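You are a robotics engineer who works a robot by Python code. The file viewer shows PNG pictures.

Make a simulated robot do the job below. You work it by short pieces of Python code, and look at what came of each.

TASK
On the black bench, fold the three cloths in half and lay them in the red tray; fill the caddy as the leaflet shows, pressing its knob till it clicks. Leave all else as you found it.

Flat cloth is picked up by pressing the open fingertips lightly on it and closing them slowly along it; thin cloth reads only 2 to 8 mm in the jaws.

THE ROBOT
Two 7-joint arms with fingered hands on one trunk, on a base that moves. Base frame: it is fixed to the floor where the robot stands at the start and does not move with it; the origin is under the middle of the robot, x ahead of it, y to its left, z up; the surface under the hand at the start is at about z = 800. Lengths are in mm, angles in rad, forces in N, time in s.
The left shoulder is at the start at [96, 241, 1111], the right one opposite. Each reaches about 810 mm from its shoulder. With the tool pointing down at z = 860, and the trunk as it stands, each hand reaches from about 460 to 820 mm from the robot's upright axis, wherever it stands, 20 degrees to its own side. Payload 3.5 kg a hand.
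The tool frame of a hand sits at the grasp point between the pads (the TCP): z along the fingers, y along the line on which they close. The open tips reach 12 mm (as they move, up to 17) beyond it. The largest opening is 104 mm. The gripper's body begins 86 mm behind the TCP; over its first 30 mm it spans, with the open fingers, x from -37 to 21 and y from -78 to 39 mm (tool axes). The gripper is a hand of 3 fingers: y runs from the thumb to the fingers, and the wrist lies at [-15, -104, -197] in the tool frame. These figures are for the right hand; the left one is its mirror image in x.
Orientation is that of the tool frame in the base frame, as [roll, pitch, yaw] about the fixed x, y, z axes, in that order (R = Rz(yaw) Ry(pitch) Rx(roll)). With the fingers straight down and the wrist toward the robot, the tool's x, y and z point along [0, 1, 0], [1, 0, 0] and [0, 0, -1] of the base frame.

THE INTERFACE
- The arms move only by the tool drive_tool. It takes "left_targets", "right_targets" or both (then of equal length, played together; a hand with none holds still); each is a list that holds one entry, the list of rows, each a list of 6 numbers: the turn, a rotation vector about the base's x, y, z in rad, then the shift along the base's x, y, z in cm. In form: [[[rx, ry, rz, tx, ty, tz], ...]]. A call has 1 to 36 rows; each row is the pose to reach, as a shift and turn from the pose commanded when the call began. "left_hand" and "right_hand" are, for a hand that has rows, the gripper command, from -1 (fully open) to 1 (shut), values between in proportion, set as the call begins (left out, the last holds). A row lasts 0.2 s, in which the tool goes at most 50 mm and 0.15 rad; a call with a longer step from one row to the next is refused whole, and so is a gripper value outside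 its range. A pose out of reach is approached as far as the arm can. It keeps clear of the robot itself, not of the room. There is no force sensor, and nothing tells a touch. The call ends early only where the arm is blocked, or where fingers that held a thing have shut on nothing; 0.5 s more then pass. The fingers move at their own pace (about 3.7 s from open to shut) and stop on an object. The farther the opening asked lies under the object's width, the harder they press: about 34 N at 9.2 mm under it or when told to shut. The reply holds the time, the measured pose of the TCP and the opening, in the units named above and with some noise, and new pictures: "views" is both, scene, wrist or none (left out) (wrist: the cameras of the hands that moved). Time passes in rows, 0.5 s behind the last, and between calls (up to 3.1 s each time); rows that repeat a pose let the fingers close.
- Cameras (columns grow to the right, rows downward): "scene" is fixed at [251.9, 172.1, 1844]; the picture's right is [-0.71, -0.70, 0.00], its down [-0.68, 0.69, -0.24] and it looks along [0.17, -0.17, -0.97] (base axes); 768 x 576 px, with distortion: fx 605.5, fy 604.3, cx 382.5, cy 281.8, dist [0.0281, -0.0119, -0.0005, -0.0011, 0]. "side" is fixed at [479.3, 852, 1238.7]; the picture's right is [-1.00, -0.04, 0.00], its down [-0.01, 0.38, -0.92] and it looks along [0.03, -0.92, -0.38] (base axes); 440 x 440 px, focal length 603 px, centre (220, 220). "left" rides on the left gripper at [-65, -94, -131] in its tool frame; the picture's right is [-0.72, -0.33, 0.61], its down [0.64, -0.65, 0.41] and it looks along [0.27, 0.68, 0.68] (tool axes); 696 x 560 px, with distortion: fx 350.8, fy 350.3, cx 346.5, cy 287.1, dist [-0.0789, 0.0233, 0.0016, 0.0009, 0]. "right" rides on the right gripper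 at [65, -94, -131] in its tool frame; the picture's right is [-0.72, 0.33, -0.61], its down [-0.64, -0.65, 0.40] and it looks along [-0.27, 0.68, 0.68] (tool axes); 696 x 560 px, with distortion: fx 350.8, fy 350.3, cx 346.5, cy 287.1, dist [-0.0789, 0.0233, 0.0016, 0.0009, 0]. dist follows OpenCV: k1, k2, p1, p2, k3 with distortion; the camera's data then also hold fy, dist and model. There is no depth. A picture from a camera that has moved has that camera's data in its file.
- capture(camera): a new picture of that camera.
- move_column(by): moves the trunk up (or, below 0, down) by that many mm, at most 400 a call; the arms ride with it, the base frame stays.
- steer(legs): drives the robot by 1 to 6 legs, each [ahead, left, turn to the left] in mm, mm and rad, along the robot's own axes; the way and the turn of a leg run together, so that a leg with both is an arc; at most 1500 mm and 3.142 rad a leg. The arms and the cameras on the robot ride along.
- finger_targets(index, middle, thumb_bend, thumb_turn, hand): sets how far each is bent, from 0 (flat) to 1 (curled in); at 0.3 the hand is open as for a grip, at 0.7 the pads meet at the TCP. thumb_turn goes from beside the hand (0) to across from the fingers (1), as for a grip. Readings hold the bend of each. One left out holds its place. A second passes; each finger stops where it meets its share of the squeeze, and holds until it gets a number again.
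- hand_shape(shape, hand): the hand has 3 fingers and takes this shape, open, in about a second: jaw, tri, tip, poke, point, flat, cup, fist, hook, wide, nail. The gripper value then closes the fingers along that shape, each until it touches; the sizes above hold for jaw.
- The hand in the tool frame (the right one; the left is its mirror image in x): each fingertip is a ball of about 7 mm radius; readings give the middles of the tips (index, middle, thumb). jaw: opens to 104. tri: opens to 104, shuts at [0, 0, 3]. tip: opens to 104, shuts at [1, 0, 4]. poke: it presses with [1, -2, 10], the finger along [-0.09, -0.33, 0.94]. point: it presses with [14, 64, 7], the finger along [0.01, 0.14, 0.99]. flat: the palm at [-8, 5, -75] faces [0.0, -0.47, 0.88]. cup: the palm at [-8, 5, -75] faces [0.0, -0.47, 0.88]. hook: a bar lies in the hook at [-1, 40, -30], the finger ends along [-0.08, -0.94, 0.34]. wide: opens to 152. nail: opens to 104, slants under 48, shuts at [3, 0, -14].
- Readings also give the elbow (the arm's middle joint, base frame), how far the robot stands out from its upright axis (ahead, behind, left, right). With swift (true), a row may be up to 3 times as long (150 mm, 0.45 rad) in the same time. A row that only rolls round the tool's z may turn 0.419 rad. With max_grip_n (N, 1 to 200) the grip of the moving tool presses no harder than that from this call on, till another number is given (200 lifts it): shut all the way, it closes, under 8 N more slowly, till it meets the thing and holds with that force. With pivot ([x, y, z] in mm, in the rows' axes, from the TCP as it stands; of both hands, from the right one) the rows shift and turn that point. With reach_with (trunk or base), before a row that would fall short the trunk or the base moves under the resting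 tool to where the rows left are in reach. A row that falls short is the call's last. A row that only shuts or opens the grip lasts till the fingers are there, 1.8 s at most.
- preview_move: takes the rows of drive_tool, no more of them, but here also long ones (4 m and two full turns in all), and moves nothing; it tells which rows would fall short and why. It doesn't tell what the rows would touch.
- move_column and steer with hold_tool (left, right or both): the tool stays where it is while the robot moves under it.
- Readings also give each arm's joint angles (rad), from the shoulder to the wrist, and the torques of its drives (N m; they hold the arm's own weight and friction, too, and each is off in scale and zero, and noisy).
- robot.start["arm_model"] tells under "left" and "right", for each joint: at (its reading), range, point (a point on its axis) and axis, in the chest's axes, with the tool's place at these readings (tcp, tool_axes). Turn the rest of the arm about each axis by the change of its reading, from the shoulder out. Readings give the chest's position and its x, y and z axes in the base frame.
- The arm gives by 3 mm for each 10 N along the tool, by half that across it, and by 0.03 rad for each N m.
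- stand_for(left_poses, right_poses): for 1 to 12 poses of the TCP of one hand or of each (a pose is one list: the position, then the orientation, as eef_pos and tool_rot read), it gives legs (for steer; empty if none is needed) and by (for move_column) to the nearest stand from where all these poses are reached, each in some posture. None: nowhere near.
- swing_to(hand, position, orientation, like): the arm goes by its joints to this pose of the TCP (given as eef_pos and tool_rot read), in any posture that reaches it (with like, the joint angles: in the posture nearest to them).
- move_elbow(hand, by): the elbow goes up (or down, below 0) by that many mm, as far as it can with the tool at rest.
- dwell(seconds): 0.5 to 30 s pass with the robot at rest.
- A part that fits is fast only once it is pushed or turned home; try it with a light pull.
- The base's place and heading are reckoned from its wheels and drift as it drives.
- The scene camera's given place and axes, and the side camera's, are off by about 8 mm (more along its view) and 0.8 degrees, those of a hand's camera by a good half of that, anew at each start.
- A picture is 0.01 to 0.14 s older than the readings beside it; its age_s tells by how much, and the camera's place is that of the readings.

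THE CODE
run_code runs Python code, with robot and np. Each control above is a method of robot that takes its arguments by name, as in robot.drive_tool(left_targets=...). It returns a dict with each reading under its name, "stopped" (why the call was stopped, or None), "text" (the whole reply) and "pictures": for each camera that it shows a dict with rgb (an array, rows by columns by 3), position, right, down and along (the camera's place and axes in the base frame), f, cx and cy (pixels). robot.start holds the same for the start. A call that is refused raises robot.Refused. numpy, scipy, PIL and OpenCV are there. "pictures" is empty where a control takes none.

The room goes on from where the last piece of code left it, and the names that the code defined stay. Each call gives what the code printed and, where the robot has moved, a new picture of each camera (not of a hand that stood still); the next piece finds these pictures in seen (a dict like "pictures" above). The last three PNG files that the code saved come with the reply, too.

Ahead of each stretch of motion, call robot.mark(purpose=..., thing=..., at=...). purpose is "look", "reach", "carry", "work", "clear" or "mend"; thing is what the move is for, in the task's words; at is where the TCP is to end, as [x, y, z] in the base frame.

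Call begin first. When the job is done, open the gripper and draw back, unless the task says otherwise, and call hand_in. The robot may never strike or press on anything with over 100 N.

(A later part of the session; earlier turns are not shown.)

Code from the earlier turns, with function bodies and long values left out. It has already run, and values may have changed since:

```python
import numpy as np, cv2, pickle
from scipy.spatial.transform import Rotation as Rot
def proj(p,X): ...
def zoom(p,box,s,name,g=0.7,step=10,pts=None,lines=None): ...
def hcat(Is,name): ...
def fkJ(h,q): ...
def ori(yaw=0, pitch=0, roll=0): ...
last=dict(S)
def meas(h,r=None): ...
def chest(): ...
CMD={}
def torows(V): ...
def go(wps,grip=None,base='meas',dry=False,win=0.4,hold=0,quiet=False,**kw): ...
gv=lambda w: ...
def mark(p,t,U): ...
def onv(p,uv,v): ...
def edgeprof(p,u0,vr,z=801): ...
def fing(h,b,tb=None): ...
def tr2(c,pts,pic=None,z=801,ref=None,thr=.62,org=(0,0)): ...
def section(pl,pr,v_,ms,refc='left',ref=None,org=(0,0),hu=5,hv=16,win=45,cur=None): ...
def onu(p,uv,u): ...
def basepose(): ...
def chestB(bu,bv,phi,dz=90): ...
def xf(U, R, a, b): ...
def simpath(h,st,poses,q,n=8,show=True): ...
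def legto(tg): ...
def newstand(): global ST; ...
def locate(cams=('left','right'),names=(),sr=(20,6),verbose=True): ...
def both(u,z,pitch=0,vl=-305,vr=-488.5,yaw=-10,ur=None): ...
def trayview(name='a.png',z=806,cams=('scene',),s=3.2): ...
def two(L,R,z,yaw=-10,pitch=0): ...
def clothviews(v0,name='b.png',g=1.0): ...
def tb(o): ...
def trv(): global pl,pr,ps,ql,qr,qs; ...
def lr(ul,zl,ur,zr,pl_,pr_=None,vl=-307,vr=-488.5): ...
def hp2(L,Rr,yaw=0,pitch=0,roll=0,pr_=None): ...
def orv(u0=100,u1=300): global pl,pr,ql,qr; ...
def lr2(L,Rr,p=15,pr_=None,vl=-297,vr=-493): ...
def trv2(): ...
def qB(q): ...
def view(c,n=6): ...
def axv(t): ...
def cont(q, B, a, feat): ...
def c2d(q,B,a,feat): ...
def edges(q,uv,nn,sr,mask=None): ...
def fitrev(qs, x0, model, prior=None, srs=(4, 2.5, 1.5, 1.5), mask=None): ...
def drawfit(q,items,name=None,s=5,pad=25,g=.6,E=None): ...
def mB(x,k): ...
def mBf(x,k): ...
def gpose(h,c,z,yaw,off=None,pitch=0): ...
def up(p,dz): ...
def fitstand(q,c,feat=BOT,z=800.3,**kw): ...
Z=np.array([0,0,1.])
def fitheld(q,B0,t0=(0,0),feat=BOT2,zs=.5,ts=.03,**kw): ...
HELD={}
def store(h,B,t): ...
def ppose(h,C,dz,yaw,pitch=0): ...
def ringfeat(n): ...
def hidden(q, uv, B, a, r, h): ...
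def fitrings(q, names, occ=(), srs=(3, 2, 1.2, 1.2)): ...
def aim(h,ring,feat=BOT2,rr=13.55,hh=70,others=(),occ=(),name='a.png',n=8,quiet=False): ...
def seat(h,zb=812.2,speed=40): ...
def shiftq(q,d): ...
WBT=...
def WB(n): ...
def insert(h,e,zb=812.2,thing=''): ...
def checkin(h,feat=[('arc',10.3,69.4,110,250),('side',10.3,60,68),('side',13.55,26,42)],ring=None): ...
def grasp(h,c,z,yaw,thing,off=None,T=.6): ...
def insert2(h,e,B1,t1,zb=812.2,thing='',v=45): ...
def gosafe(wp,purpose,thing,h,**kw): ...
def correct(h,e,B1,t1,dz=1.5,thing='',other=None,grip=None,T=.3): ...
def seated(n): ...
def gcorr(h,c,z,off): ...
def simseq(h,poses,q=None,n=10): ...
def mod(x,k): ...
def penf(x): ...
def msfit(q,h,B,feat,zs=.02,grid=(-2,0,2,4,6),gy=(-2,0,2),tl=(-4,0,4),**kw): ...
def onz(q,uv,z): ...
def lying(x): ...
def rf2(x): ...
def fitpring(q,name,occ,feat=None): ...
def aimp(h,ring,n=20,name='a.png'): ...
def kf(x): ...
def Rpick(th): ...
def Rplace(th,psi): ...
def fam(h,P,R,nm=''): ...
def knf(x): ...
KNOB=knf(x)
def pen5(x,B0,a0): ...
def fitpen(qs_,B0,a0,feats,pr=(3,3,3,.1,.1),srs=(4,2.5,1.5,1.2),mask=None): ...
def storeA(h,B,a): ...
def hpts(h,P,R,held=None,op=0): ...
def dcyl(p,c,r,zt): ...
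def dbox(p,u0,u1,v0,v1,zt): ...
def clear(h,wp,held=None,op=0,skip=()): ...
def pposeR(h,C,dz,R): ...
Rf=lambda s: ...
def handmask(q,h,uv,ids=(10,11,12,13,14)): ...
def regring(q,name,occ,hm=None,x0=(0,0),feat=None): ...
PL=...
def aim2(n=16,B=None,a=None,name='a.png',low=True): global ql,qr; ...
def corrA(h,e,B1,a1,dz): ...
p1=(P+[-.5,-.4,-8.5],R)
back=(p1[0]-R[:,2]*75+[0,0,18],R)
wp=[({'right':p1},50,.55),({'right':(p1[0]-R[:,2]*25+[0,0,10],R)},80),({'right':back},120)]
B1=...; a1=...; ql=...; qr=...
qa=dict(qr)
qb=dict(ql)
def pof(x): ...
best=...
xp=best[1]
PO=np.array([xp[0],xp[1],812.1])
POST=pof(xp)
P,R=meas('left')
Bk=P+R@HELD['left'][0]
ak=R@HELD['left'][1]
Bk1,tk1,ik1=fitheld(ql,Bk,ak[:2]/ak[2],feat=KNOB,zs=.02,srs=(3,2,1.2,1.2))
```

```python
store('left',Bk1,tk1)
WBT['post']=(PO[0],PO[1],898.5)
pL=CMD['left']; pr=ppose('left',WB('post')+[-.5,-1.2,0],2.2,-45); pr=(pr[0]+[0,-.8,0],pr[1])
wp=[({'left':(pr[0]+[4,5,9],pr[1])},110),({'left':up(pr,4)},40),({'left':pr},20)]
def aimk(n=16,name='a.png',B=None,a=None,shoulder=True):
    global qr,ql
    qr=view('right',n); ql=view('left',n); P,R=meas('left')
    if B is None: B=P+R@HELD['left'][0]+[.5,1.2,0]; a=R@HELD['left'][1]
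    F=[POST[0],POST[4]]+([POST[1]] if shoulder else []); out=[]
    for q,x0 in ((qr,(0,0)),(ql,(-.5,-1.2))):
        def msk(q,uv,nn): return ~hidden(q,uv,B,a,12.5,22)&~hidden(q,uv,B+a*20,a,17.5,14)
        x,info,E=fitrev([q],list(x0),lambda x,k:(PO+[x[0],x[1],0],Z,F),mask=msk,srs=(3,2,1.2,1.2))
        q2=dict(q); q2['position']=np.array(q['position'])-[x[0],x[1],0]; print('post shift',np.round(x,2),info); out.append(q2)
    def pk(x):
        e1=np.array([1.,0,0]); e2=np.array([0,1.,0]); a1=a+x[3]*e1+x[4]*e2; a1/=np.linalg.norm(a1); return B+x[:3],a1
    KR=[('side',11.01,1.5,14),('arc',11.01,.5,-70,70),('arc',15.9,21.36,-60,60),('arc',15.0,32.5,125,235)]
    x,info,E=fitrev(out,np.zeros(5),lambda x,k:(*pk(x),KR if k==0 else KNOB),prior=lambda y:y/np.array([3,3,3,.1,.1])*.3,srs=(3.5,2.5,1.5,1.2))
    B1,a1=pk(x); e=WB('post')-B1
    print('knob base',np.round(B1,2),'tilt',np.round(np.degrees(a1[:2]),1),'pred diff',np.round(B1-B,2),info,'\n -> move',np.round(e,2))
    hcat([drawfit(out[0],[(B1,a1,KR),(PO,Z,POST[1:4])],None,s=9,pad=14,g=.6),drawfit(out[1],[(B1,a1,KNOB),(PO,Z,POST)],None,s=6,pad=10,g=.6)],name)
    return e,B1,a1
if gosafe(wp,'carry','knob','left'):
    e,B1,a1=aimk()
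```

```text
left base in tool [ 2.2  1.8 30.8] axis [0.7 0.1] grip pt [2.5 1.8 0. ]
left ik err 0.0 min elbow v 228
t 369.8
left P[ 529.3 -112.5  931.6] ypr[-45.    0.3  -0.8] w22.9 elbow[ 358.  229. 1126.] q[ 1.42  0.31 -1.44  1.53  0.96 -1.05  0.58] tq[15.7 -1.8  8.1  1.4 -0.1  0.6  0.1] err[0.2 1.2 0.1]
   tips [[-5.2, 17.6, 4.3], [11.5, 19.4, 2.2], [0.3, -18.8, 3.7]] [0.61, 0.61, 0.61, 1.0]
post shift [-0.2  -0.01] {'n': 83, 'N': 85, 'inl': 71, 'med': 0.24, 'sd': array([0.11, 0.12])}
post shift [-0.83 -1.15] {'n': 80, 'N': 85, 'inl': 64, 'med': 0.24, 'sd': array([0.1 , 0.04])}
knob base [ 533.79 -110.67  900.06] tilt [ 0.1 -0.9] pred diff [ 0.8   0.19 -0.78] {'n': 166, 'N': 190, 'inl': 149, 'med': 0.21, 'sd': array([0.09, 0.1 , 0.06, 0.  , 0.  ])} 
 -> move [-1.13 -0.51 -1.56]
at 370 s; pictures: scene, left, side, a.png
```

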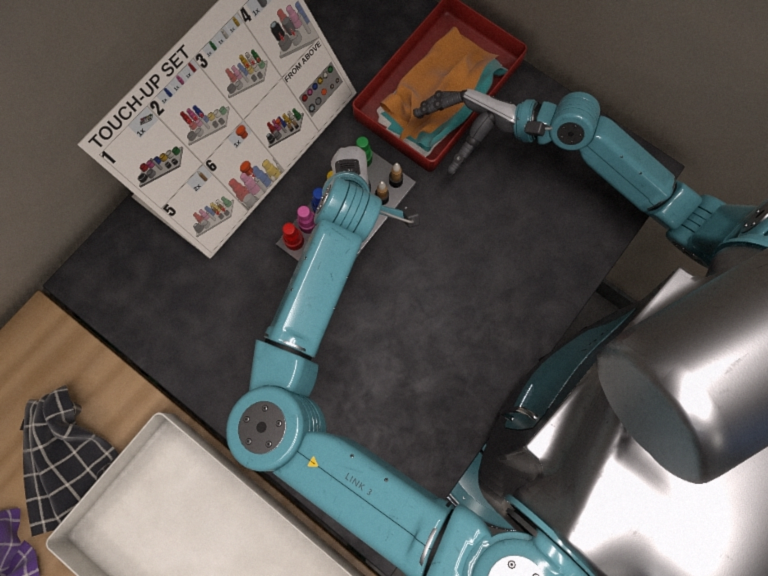

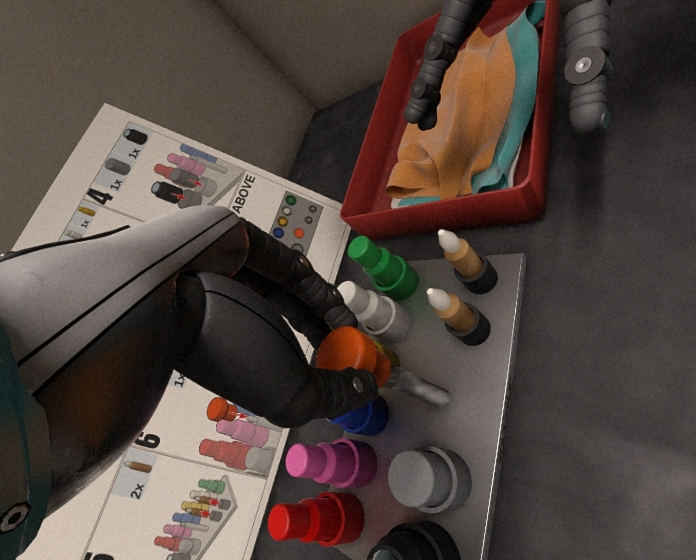

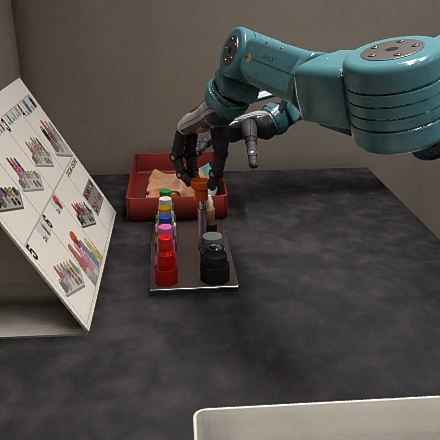

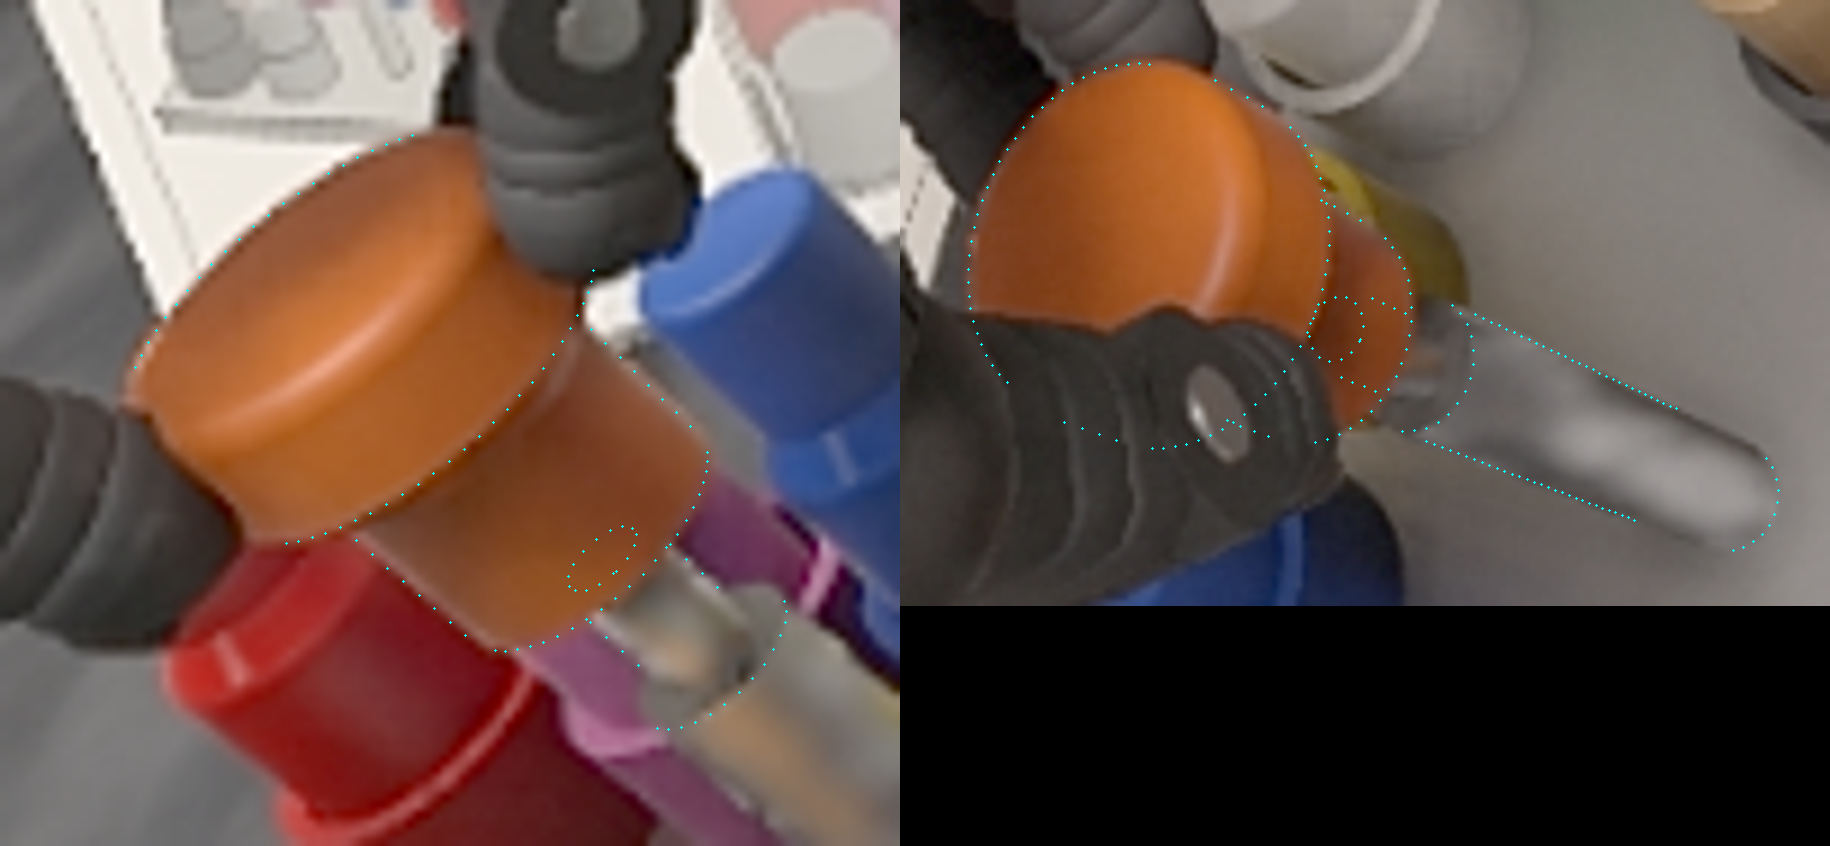

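```python
storeA('left',B1-[.5,1.2,0],a1)
P,R=CMD['left']; dR=Rot.from_rotvec(np.cross(a1,Z)*.7).as_matrix()
P0=P+[e[0],e[1],0]+(R@HELD['left'][0]-dR@R@HELD['left'][0])
mark('carry','knob',P0+[0,0,-9])
go([({'left':(P0+[0,0,-.7],dR@R)},6,.2),({'left':(P0+[0,0,-9],dR@R)},12)],base='cmd',win=.2)
e,B1,a1=aimk(shoulder=False)
```

```text
left base in tool [ 2.9  2.2 31.6] axis [ 0.01  0.02 -1.  ]
t 371.4
left P[ 527.9 -112.7  922. ] ypr[-45.    0.7  -0.2] w22.9 elbow[ 356.  232. 1120.] q[ 1.4   0.32 -1.44  1.53  0.94 -1.02  0.59] tq[15.4 -1.9  7.9  2.  -0.2  0.5  0.2] err[-0.   1.2 -0.5]
   tips [[-5.2, 17.6, 4.3], [11.5, 19.4, 2.2], [0.3, -18.8, 3.7]] [0.61, 0.61, 0.61, 1.0]
post shift [-0.34 -0.34] {'n': 65, 'N': 71, 'inl': 54, 'med': 0.22, 'sd': array([0.1 , 0.11])}
post shift [-1.35 -0.85] {'n': 59, 'N': 71, 'inl': 50, 'med': 0.16, 'sd': array([0.16, 0.05])}
knob base [ 532.78 -111.57  890.54] tilt [-0.3  0.4] pred diff [ 0.49 -0.34  0.1 ] {'n': 164, 'N': 190, 'inl': 143, 'med': 0.16, 'sd': array([0.07, 0.08, 0.05, 0.  , 0.  ])} 
 -> move [-0.11  0.39  7.96]
at 371 s; pictures: scene, left, side, a.png
```

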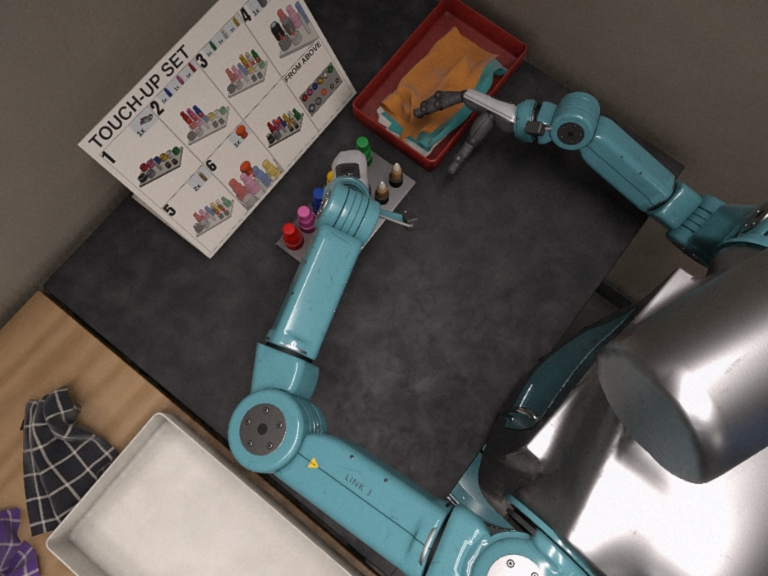

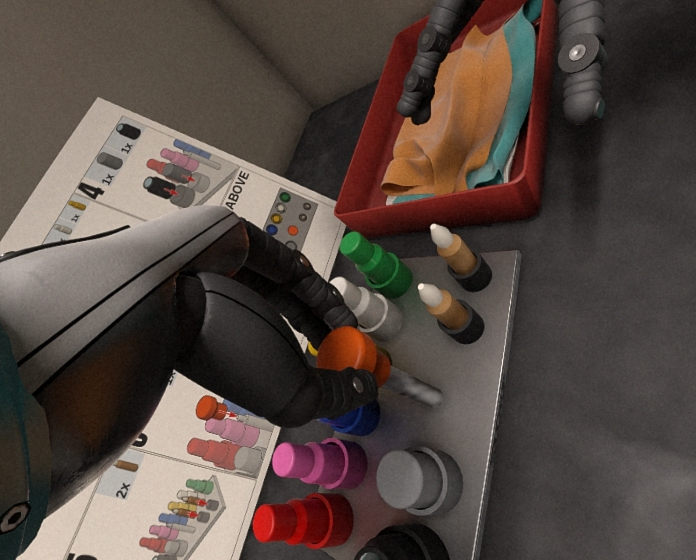

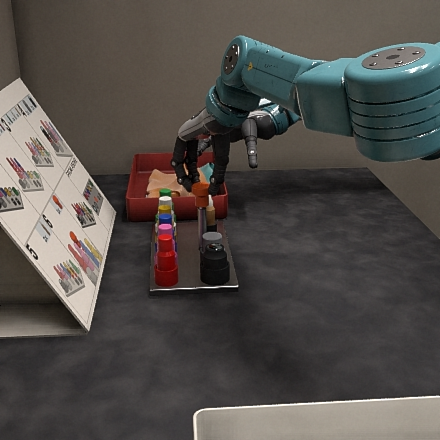

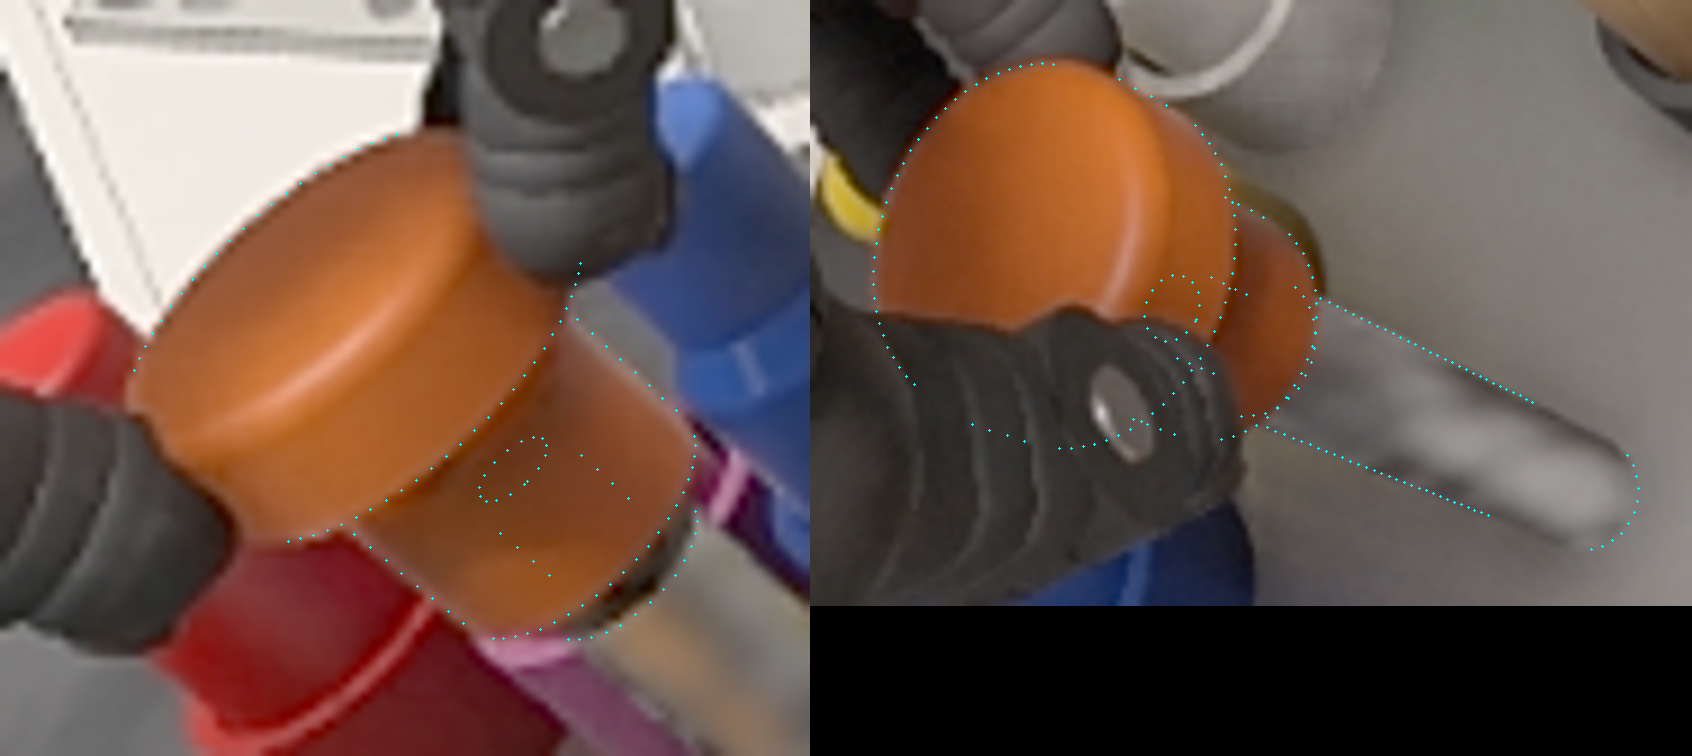

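```python
qk_half=qr
P,R=CMD['left']; PK0=(P.copy(),R.copy()); mark('work','knob',P+[0,0,-6])
r=go([({'left':(P+[0,.2,-12],R)},12)],base='cmd',win=.2)
print(r['text'][:300])
e,B1,a1=aimk(shoulder=False,B=np.array([PO[0],PO[1],886.5]),a=Z)
```

```text
t 373.0
left P[ 528.2 -113.1  916.4] ypr[-45.    1.   -0.3] w23.2 elbow[ 355.  231. 1116.] q[ 1.39  0.31 -1.44  1.52  0.92 -1.01  0.58] tq[10.1 -1.6  3.6  0.1  0.   0.1  0. ] err[0.3 0.5 5.9]
   tips [[-5.2, 17.6, 4.3], [11.5, 19.4, 2.2], [-0.3, -19.9, 3.5]] [0.62, 0.62, 0.61, 1.0]
time_s: 373.0
left_eef_pos: [536.7, -62.0, 916.4]
left_tool_rot: [3.124, -0.005, 0.885]
left_grip_width: 23.2
left_shape: jaw
left_bend: [0.62, 0.62, 0.61, 1.0]
left_fingertips: [[-5.2, 17.6, 4.3], [11.5, 19.4, 2.2], [-0.3, -19.9, 3.5]]
left_joint angles: [1.388, 0.312, -1.442, 1.517, 0.925, -1.011,
post shift [-0.17 -0.31] {'n': 67, 'N': 71, 'inl': 56, 'med': 0.18, 'sd': array([0.1 , 0.12])}
post shift [ 1.27 -1.51] {'n': 55, 'N': 71, 'inl': 35, 'med': 0.22, 'sd': array([0.18, 0.06])}
knob base [ 532.06 -112.24  886.38] tilt [-0.6 -0. ] pred diff [-0.6  -1.06 -0.12] {'n': 125, 'N': 190, 'inl': 92, 'med': 0.24, 'sd': array([0.12, 0.13, 0.07, 0.01, 0.01])} 
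 -> move [ 0.6   1.06 12.12]
at 373 s; pictures: scene, left, side, a.png
```

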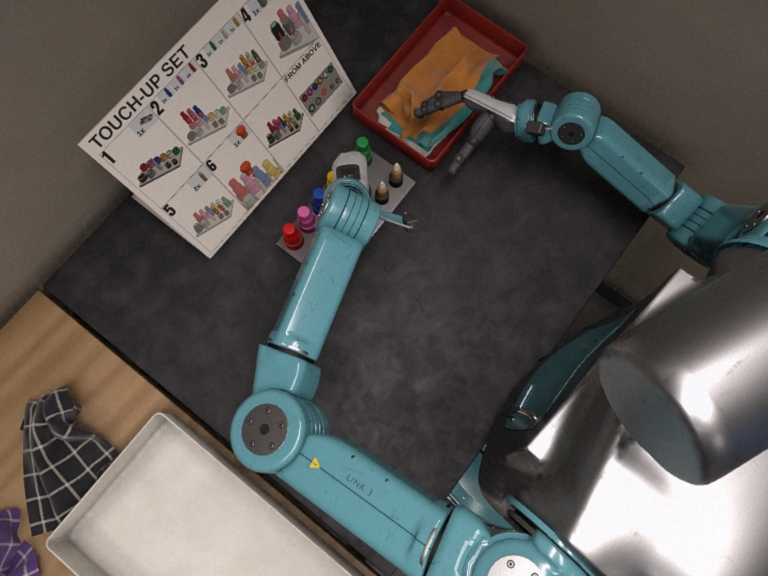

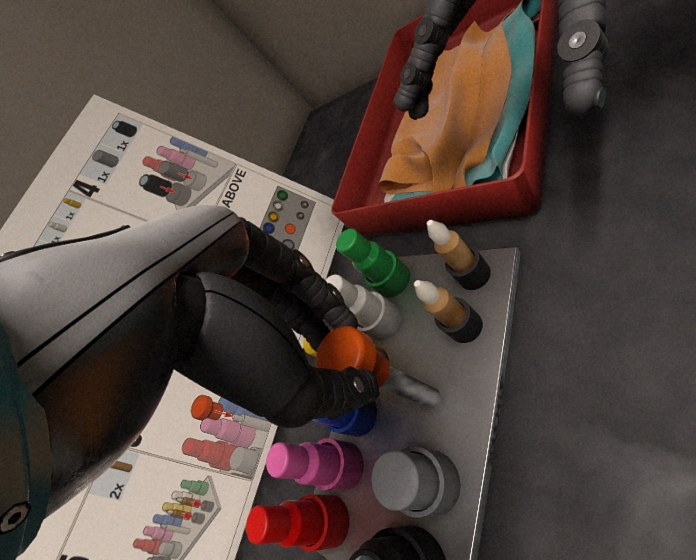

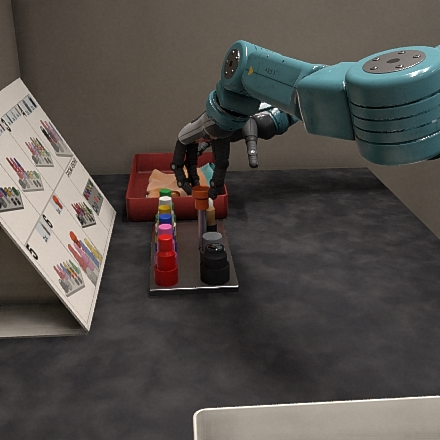

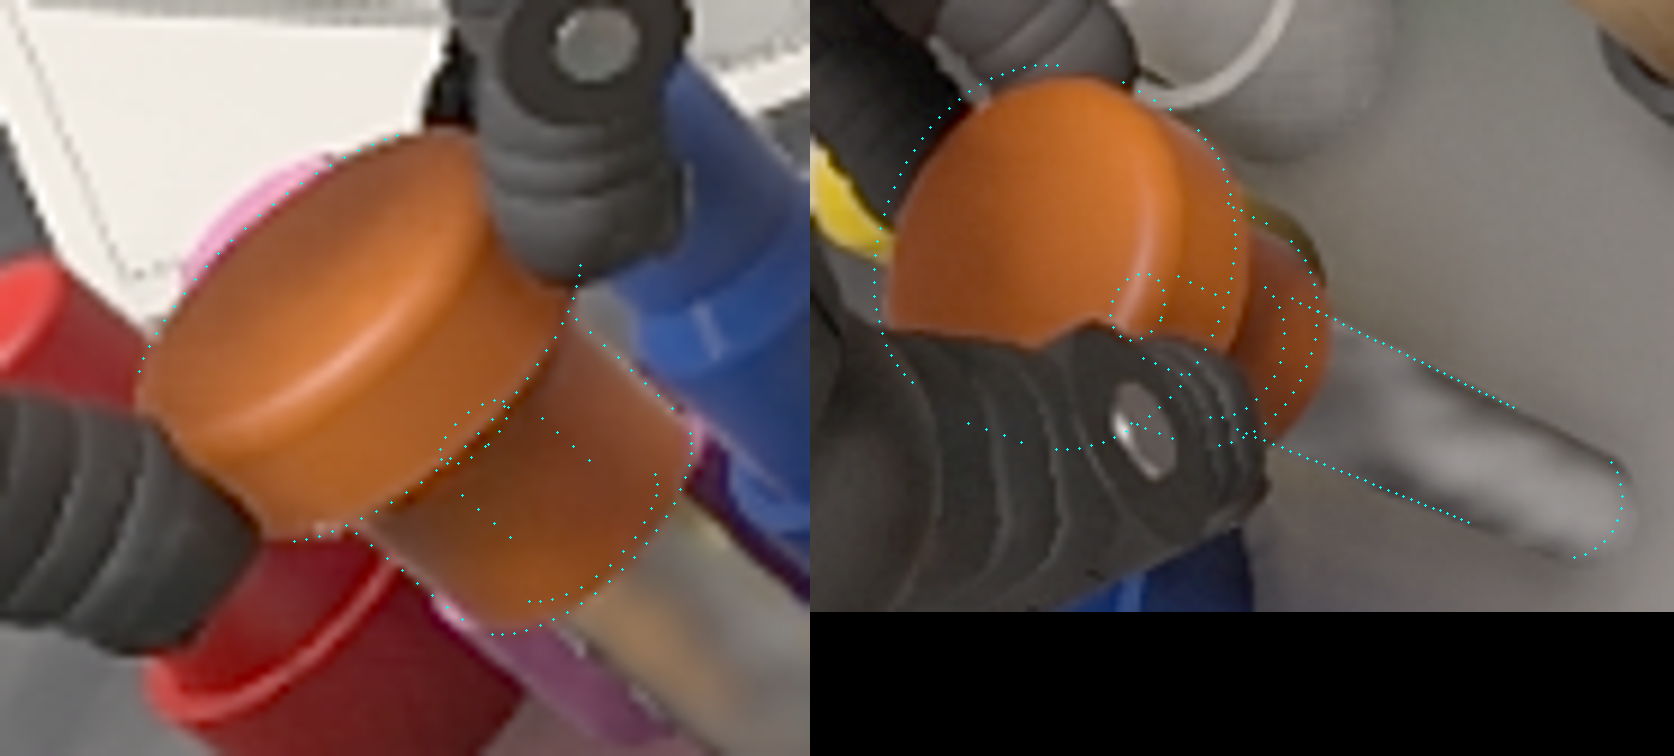

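```python
KR=[('side',11.01,1.5,14),('arc',11.01,.5,-70,70),('arc',15.9,21.36,-60,60),('arc',15.0,32.5,125,235)]
QR0=dict(qk_half); QR0['position']=np.array(qk_half['position'])+[.25,.25,0]
def knobz(q=None,z0s=(884,885.5,887,890),name=None):
    q=q or view('right',16); q2=dict(QR0); q2['rgb']=q['rgb']; best=None
    for z0 in z0s:
        x,info,E=fitrev([q2],[z0,0,0],lambda x,k:(np.array([PO[0]+x[1]*.77,PO[1]-x[1]*.64,x[0]]),axv([x[2]*.77,-x[2]*.64]),KR),srs=(2.5,1.5,1.2))
        if best is None or info['inl']>best[1]['inl']: best=(x,info)
    x,info=best; print('knob base z %.2f lateral %.2f tilt %.1f'%(x[0],x[1],np.degrees(x[2])),info)
    if name: drawfit(q2,[(np.array([PO[0]+x[1]*.77,PO[1]-x[1]*.64,x[0]]),axv([x[2]*.77,-x[2]*.64]),KR),(PO,Z,POST[:1]+POST[4:])],name,s=7,pad=14,g=.6)
    return x[0]
knobz(qk_half); knobz(qr,name='a.png')
def force(h,tq0):
    Rc,tc=chest(); q=np.array(last[h+'_joint angles']); J=np.array([(fkJ(h,q+1e-4*np.eye(7)[i])[1]-fkJ(h,q)[1])/1e-4 for i in range(7)]).T/1000
    k=[k for k in last if k.startswith(h) and 'torq' in k][0]; d=np.array(last[k])-np.array(tq0)
    Jz=(Rc@J)[2]; print('Jz',np.round(Jz,2),'F down (z only) %.1f'%(-(Jz@d)/(Jz@Jz)),'lsq',np.round(np.linalg.lstsq((Rc@J).T,d,rcond=None)[0],1))
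TQ0=[15.4,-1.9,7.9,2.0,-.2,.5,.2]; force('left',TQ0)
```

```text
knob base z 890.39 lateral 0.15 tilt -0.5 {'n': 83, 'N': 88, 'inl': 75, 'med': 0.17, 'sd': array([0.04, 0.11, 0.01])}
knob base z 890.39 lateral 0.15 tilt -0.5 {'n': 83, 'N': 88, 'inl': 75, 'med': 0.17, 'sd': array([0.04, 0.11, 0.01])}
Jz [ 0.49 -0.08  0.39  0.11 -0.04  0.1   0.01] F down (z only) 10.9 lsq [  3.4  -3.4 -13.3]
at 373 s; pictures: a.png
```

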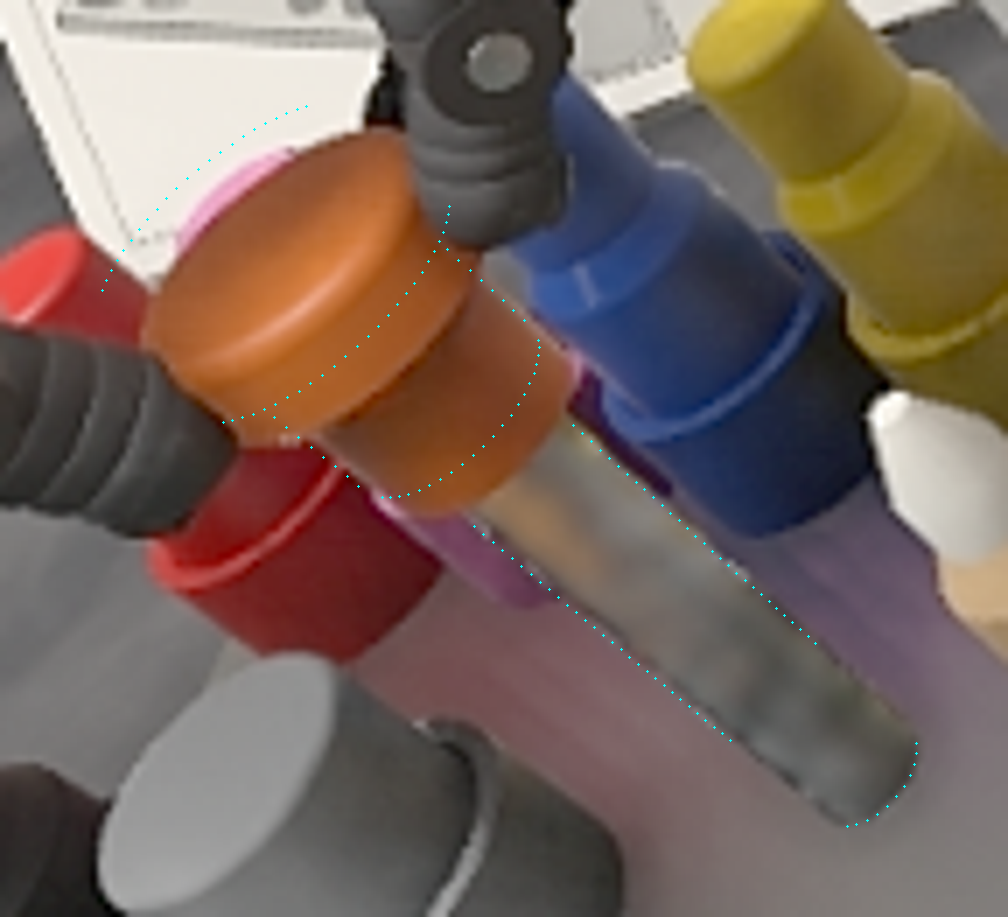

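```python
def knobz(q=None,z0s=(883,884.5,886,887.5,890),name=None):
    q=q or view('right',16); q2=dict(q); best=None
    for k in ('position','right','down','along'): q2[k]=QR0[k]
    for z0 in z0s:
        x,info,E=fitrev([q2],[z0,0,0],lambda x,k:(np.array([PO[0]+x[1]*.77,PO[1]-x[1]*.64,x[0]]),axv([x[2]*.77,-x[2]*.64]),KR),srs=(2.5,1.5,1.2))
        if best is None or info['inl']>best[1]['inl']: best=(x,info)
    x,info=best; print('knob base z %.2f lateral %.2f tilt %.1f'%(x[0],x[1],np.degrees(x[2])),info)
    xb,ib,E=fitrev([q2],[812.1],lambda x,k:(np.array([PO[0],PO[1],x[0]]),Z,POST[4:]),srs=(4,2,1.2)); print('post foot z %.2f'%xb[0],ib['inl'],ib['N'])
    if name: drawfit(q2,[(np.array([PO[0]+x[1]*.77,PO[1]-x[1]*.64,x[0]]),axv([x[2]*.77,-x[2]*.64]),KR),(PO,Z,POST[:1]+POST[4:])],name,s=7,pad=14,g=.6)
    return x[0]
knobz(qk_half); knobz(qr,name='a.png')
```

```text
knob base z 890.39 lateral 0.15 tilt -0.5 {'n': 83, 'N': 88, 'inl': 75, 'med': 0.17, 'sd': array([0.04, 0.11, 0.01])}
post foot z 812.01 11 11
knob base z 885.30 lateral 0.64 tilt -0.2 {'n': 85, 'N': 88, 'inl': 74, 'med': 0.16, 'sd': array([0.04, 0.12, 0.01])}
post foot z 811.94 11 11
at 373 s; pictures: a.png
```

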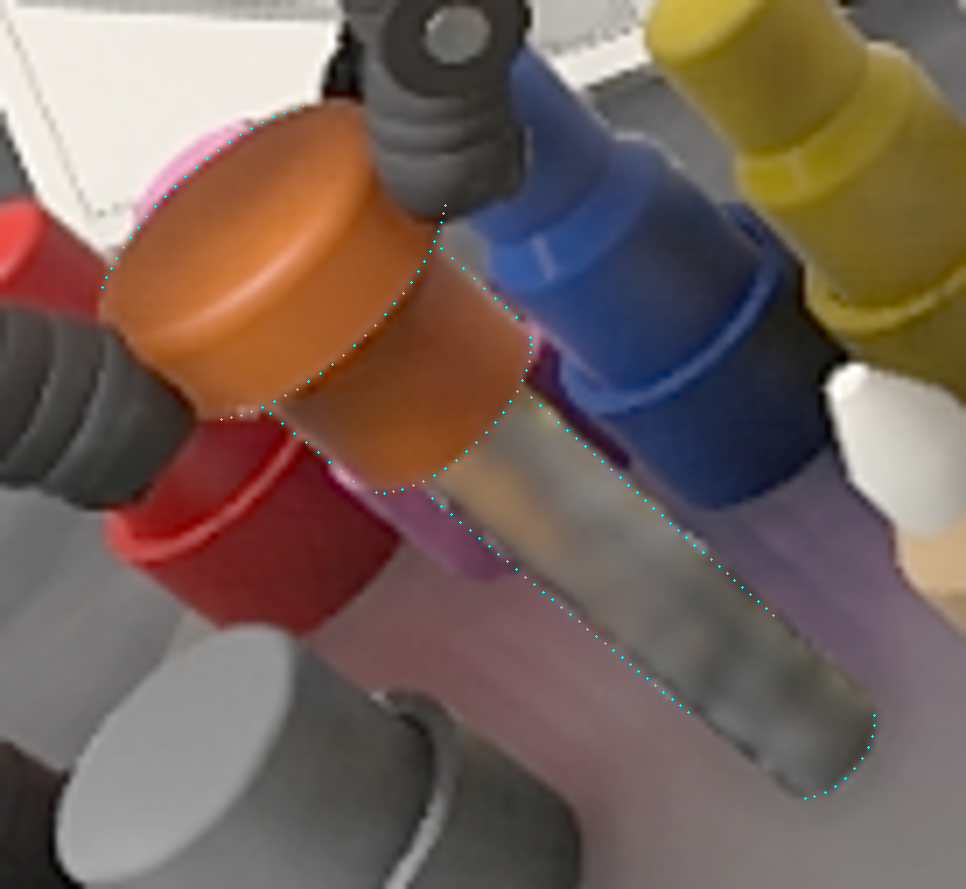

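```python
P,R=CMD['left']; mark('work','knob',meas('left')[0]+[0,0,-1])
r=go([({'left':(P+[-.2,.4,-1],R)},10,.3),({'left':(P+[-.2,.4,-8.5],R)},12)],grip={'left':gv(12)},base='cmd',win=.2,max_grip_n=34)
force('left',TQ0); knobz(name='a.png')
```

```text
t 374.4
left P[ 527.7 -113.1  914.6] ypr[-45.1   1.3  -0.2] w22.2 elbow[ 354.  231. 1114.] q[ 1.38  0.31 -1.44  1.52  0.92 -1.    0.58] tq[ 4.4 -0.8 -1.5 -1.8  0.1 -0.6 -0.1] err[ 0.   0.2 12.6]
   tips [[-4.3, 16.8, 3.0], [10.2, 18.5, 2.9], [0.3, -19.2, 2.4]] [0.63, 0.62, 0.62, 1.0]
Jz [ 0.49 -0.08  0.39  0.11 -0.04  0.1   0.01] F down (z only) 23.1 lsq [  6.5  -5.8 -27.5]
knob base z 884.10 lateral 0.90 tilt -0.0 {'n': 83, 'N': 88, 'inl': 75, 'med': 0.11, 'sd': array([0.04, 0.1 , 0.01])}
post foot z 811.73 9 11
at 374 s; pictures: scene, side, a.png
```

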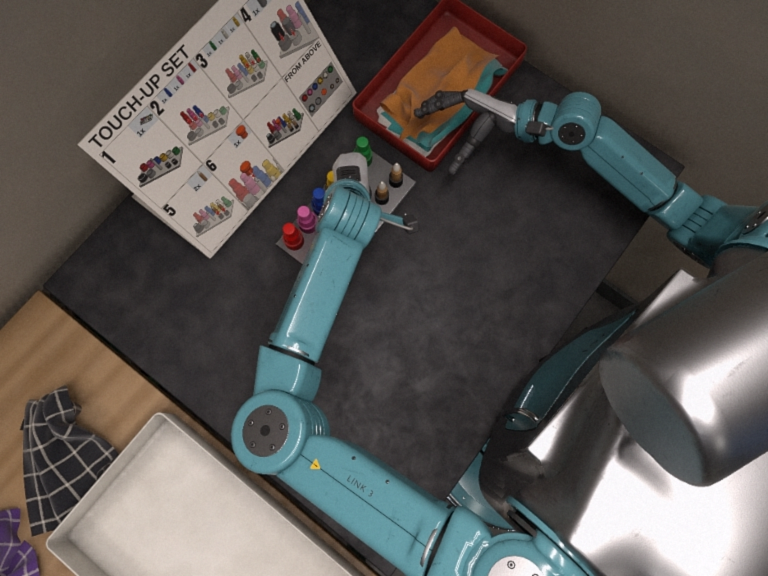

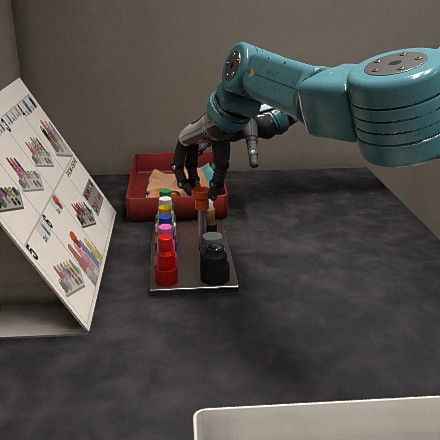

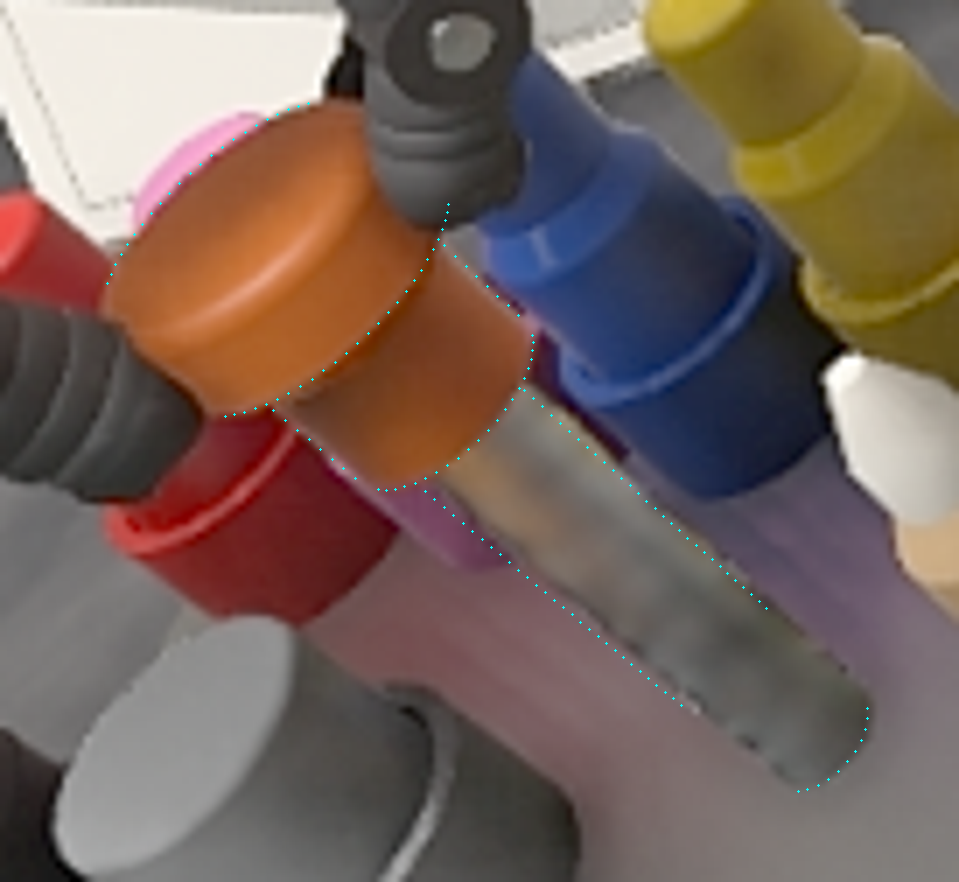

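```python
P,R=CMD['left']; print(P); tgt=np.array([P[0]+.1,P[1]-.3,918.8]); mark('work','knob',tgt)
r=go([({'left':(tgt-[0,0,4],R)},25),({'left':(tgt,R)},10)],base='cmd',win=.2)
force('left',TQ0); knobz(name='a.png')
```

```text
[ 527.69 -113.26  901.98]
t 375.8
left P[ 527.4 -113.   916. ] ypr[-45.    0.6  -0.2] w21.1 elbow[ 356.  232. 1120.] q[ 1.4   0.32 -1.46  1.52  0.94 -1.    0.6 ] tq[18.8 -0.6 10.4  2.5 -0.3  0.6  0.2] err[-0.4  0.6 -2.8]
   tips [[-5.0, 17.5, 3.5], [12.1, 18.8, 3.5], [0.1, -18.3, 2.0]] [0.62, 0.62, 0.62, 1.0]
Jz [ 0.48 -0.08  0.39  0.11 -0.04  0.09  0.01] F down (z only) -6.3 lsq [-1.7  4.3  8.4]
knob base z 884.46 lateral -0.97 tilt -0.0 {'n': 81, 'N': 88, 'inl': 72, 'med': 0.1, 'sd': array([0.04, 0.1 , 0.01])}
post foot z 811.65 6 11
at 376 s; pictures: scene, side, a.png
```

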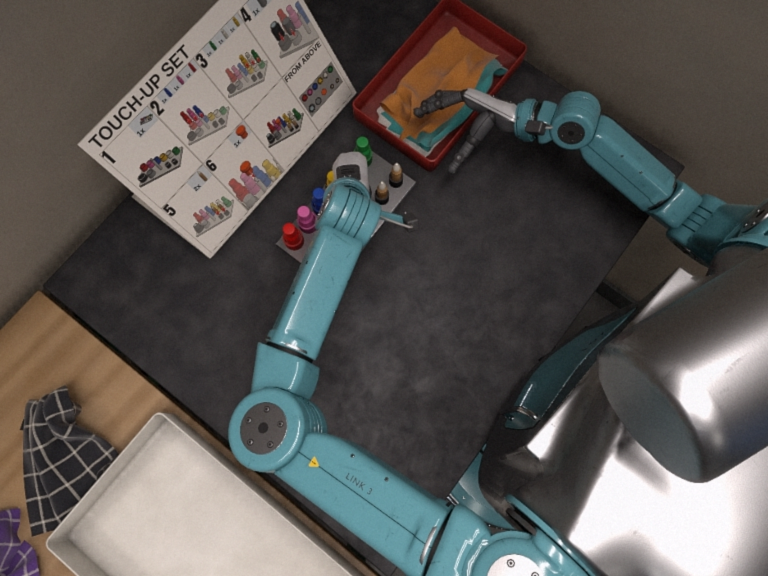

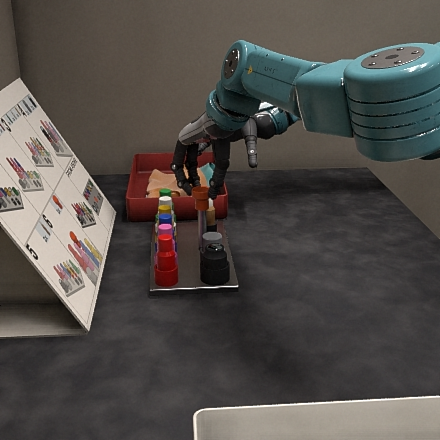

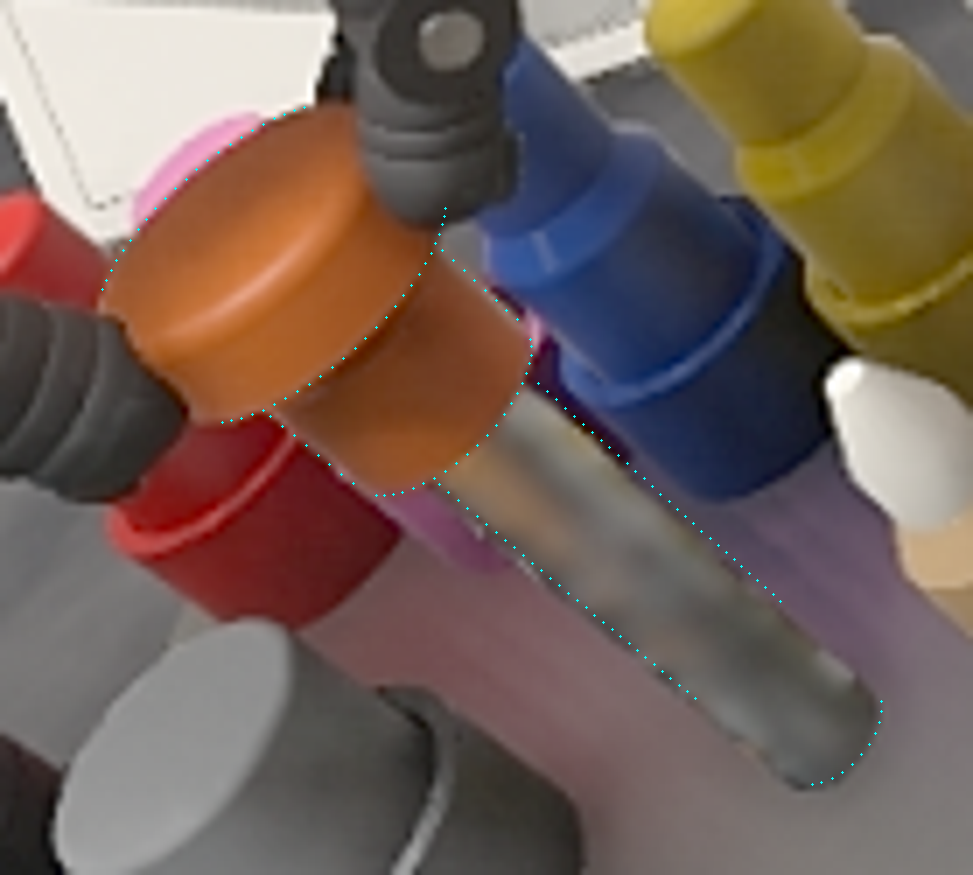

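```python
P,R=CMD['left']; pR=CMD['right']
n0=(np.array([P[0],P[1],915.8]),R)
endL=(np.array([470,170,1010.]),ori(-15)); endR=(pR[0]+[-35,-30,85],pR[1])
wp=[({'left':n0,'right':pR},15,.2),({'left':n0},15,.4),
    ({'left':up(n0,45),'right':(pR[0]+[-8,-8,25],pR[1])},130),
    ({'left':(n0[0]+[-10,45,75],R),'right':(pR[0]+[-18,-16,50],pR[1])},180),
    ({'left':endL,'right':endR},220)]
if gosafe(wp,'clear','knob','left',grip={'left':-1}):
    qr=view('right',16); ql=view('left',16); qs=view('side',20); qc=view('scene',16)
    def box(q,pts,pad):
        uv=proj(q,np.array(pts,float)); h,w=q['rgb'].shape[:2]
        return (int(max(0,uv[:,0].min()-pad)),int(max(0,uv[:,1].min()-pad)),int(min(w,uv[:,0].max()+pad)),int(min(h,uv[:,1].max()+pad)))
    cad=[(u,v,z) for u in (488,622) for v in (-238,22) for z in (800,915)]
    zoom(qr,box(qr,cad,10),3,'a.png',step=0,g=.8); zoom(qc,box(qc,cad+[(479,-557,851),(665,-557,851),(665,-262,851)],8),3.2,'b.png',step=0,g=.8)
```

```text
left ik err 0.0 min elbow v 230
right ik err 0.0 min elbow v -445
t 380.9
left P[ 469.5  171.3 1010. ] ypr[-15.2   0.2   0. ] w97.0 elbow[ 223.  449. 1178.] q[ 1.46  1.2  -1.28  2.24  1.05 -1.25  0.9 ] tq[10.2  0.2  7.4  0.2 -0.3  0.4  0.1] err[-0.5  1.3  0. ]
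   tips [[-5.7, 55.7, 4.5], [11.2, 59.2, 4.4], [0.2, -60.5, 1.2]] [0.31, 0.3, 0.34, 0.97]
right P[ 451.2 -304.  1000.4] ypr[-24.7  -0.6 -61.8] w101.8 elbow[  38. -446.  943.] q[ 0.12  0.52  0.14  2.2   0.94 -1.03  1.  ] tq[5.8 4.8 2.9 4.2 0.2 0.6 0.1] err[0.2 0.3 0.3]
   tips [[5.2, 57.6, 3.9], [-10.9, 59.0, 4.6], [0.2, -59.7, 0.9]] [0.31, 0.3, 0.33, 0.98]
at 382 s; pictures: scene, right, left, side, a.png, b.png
```

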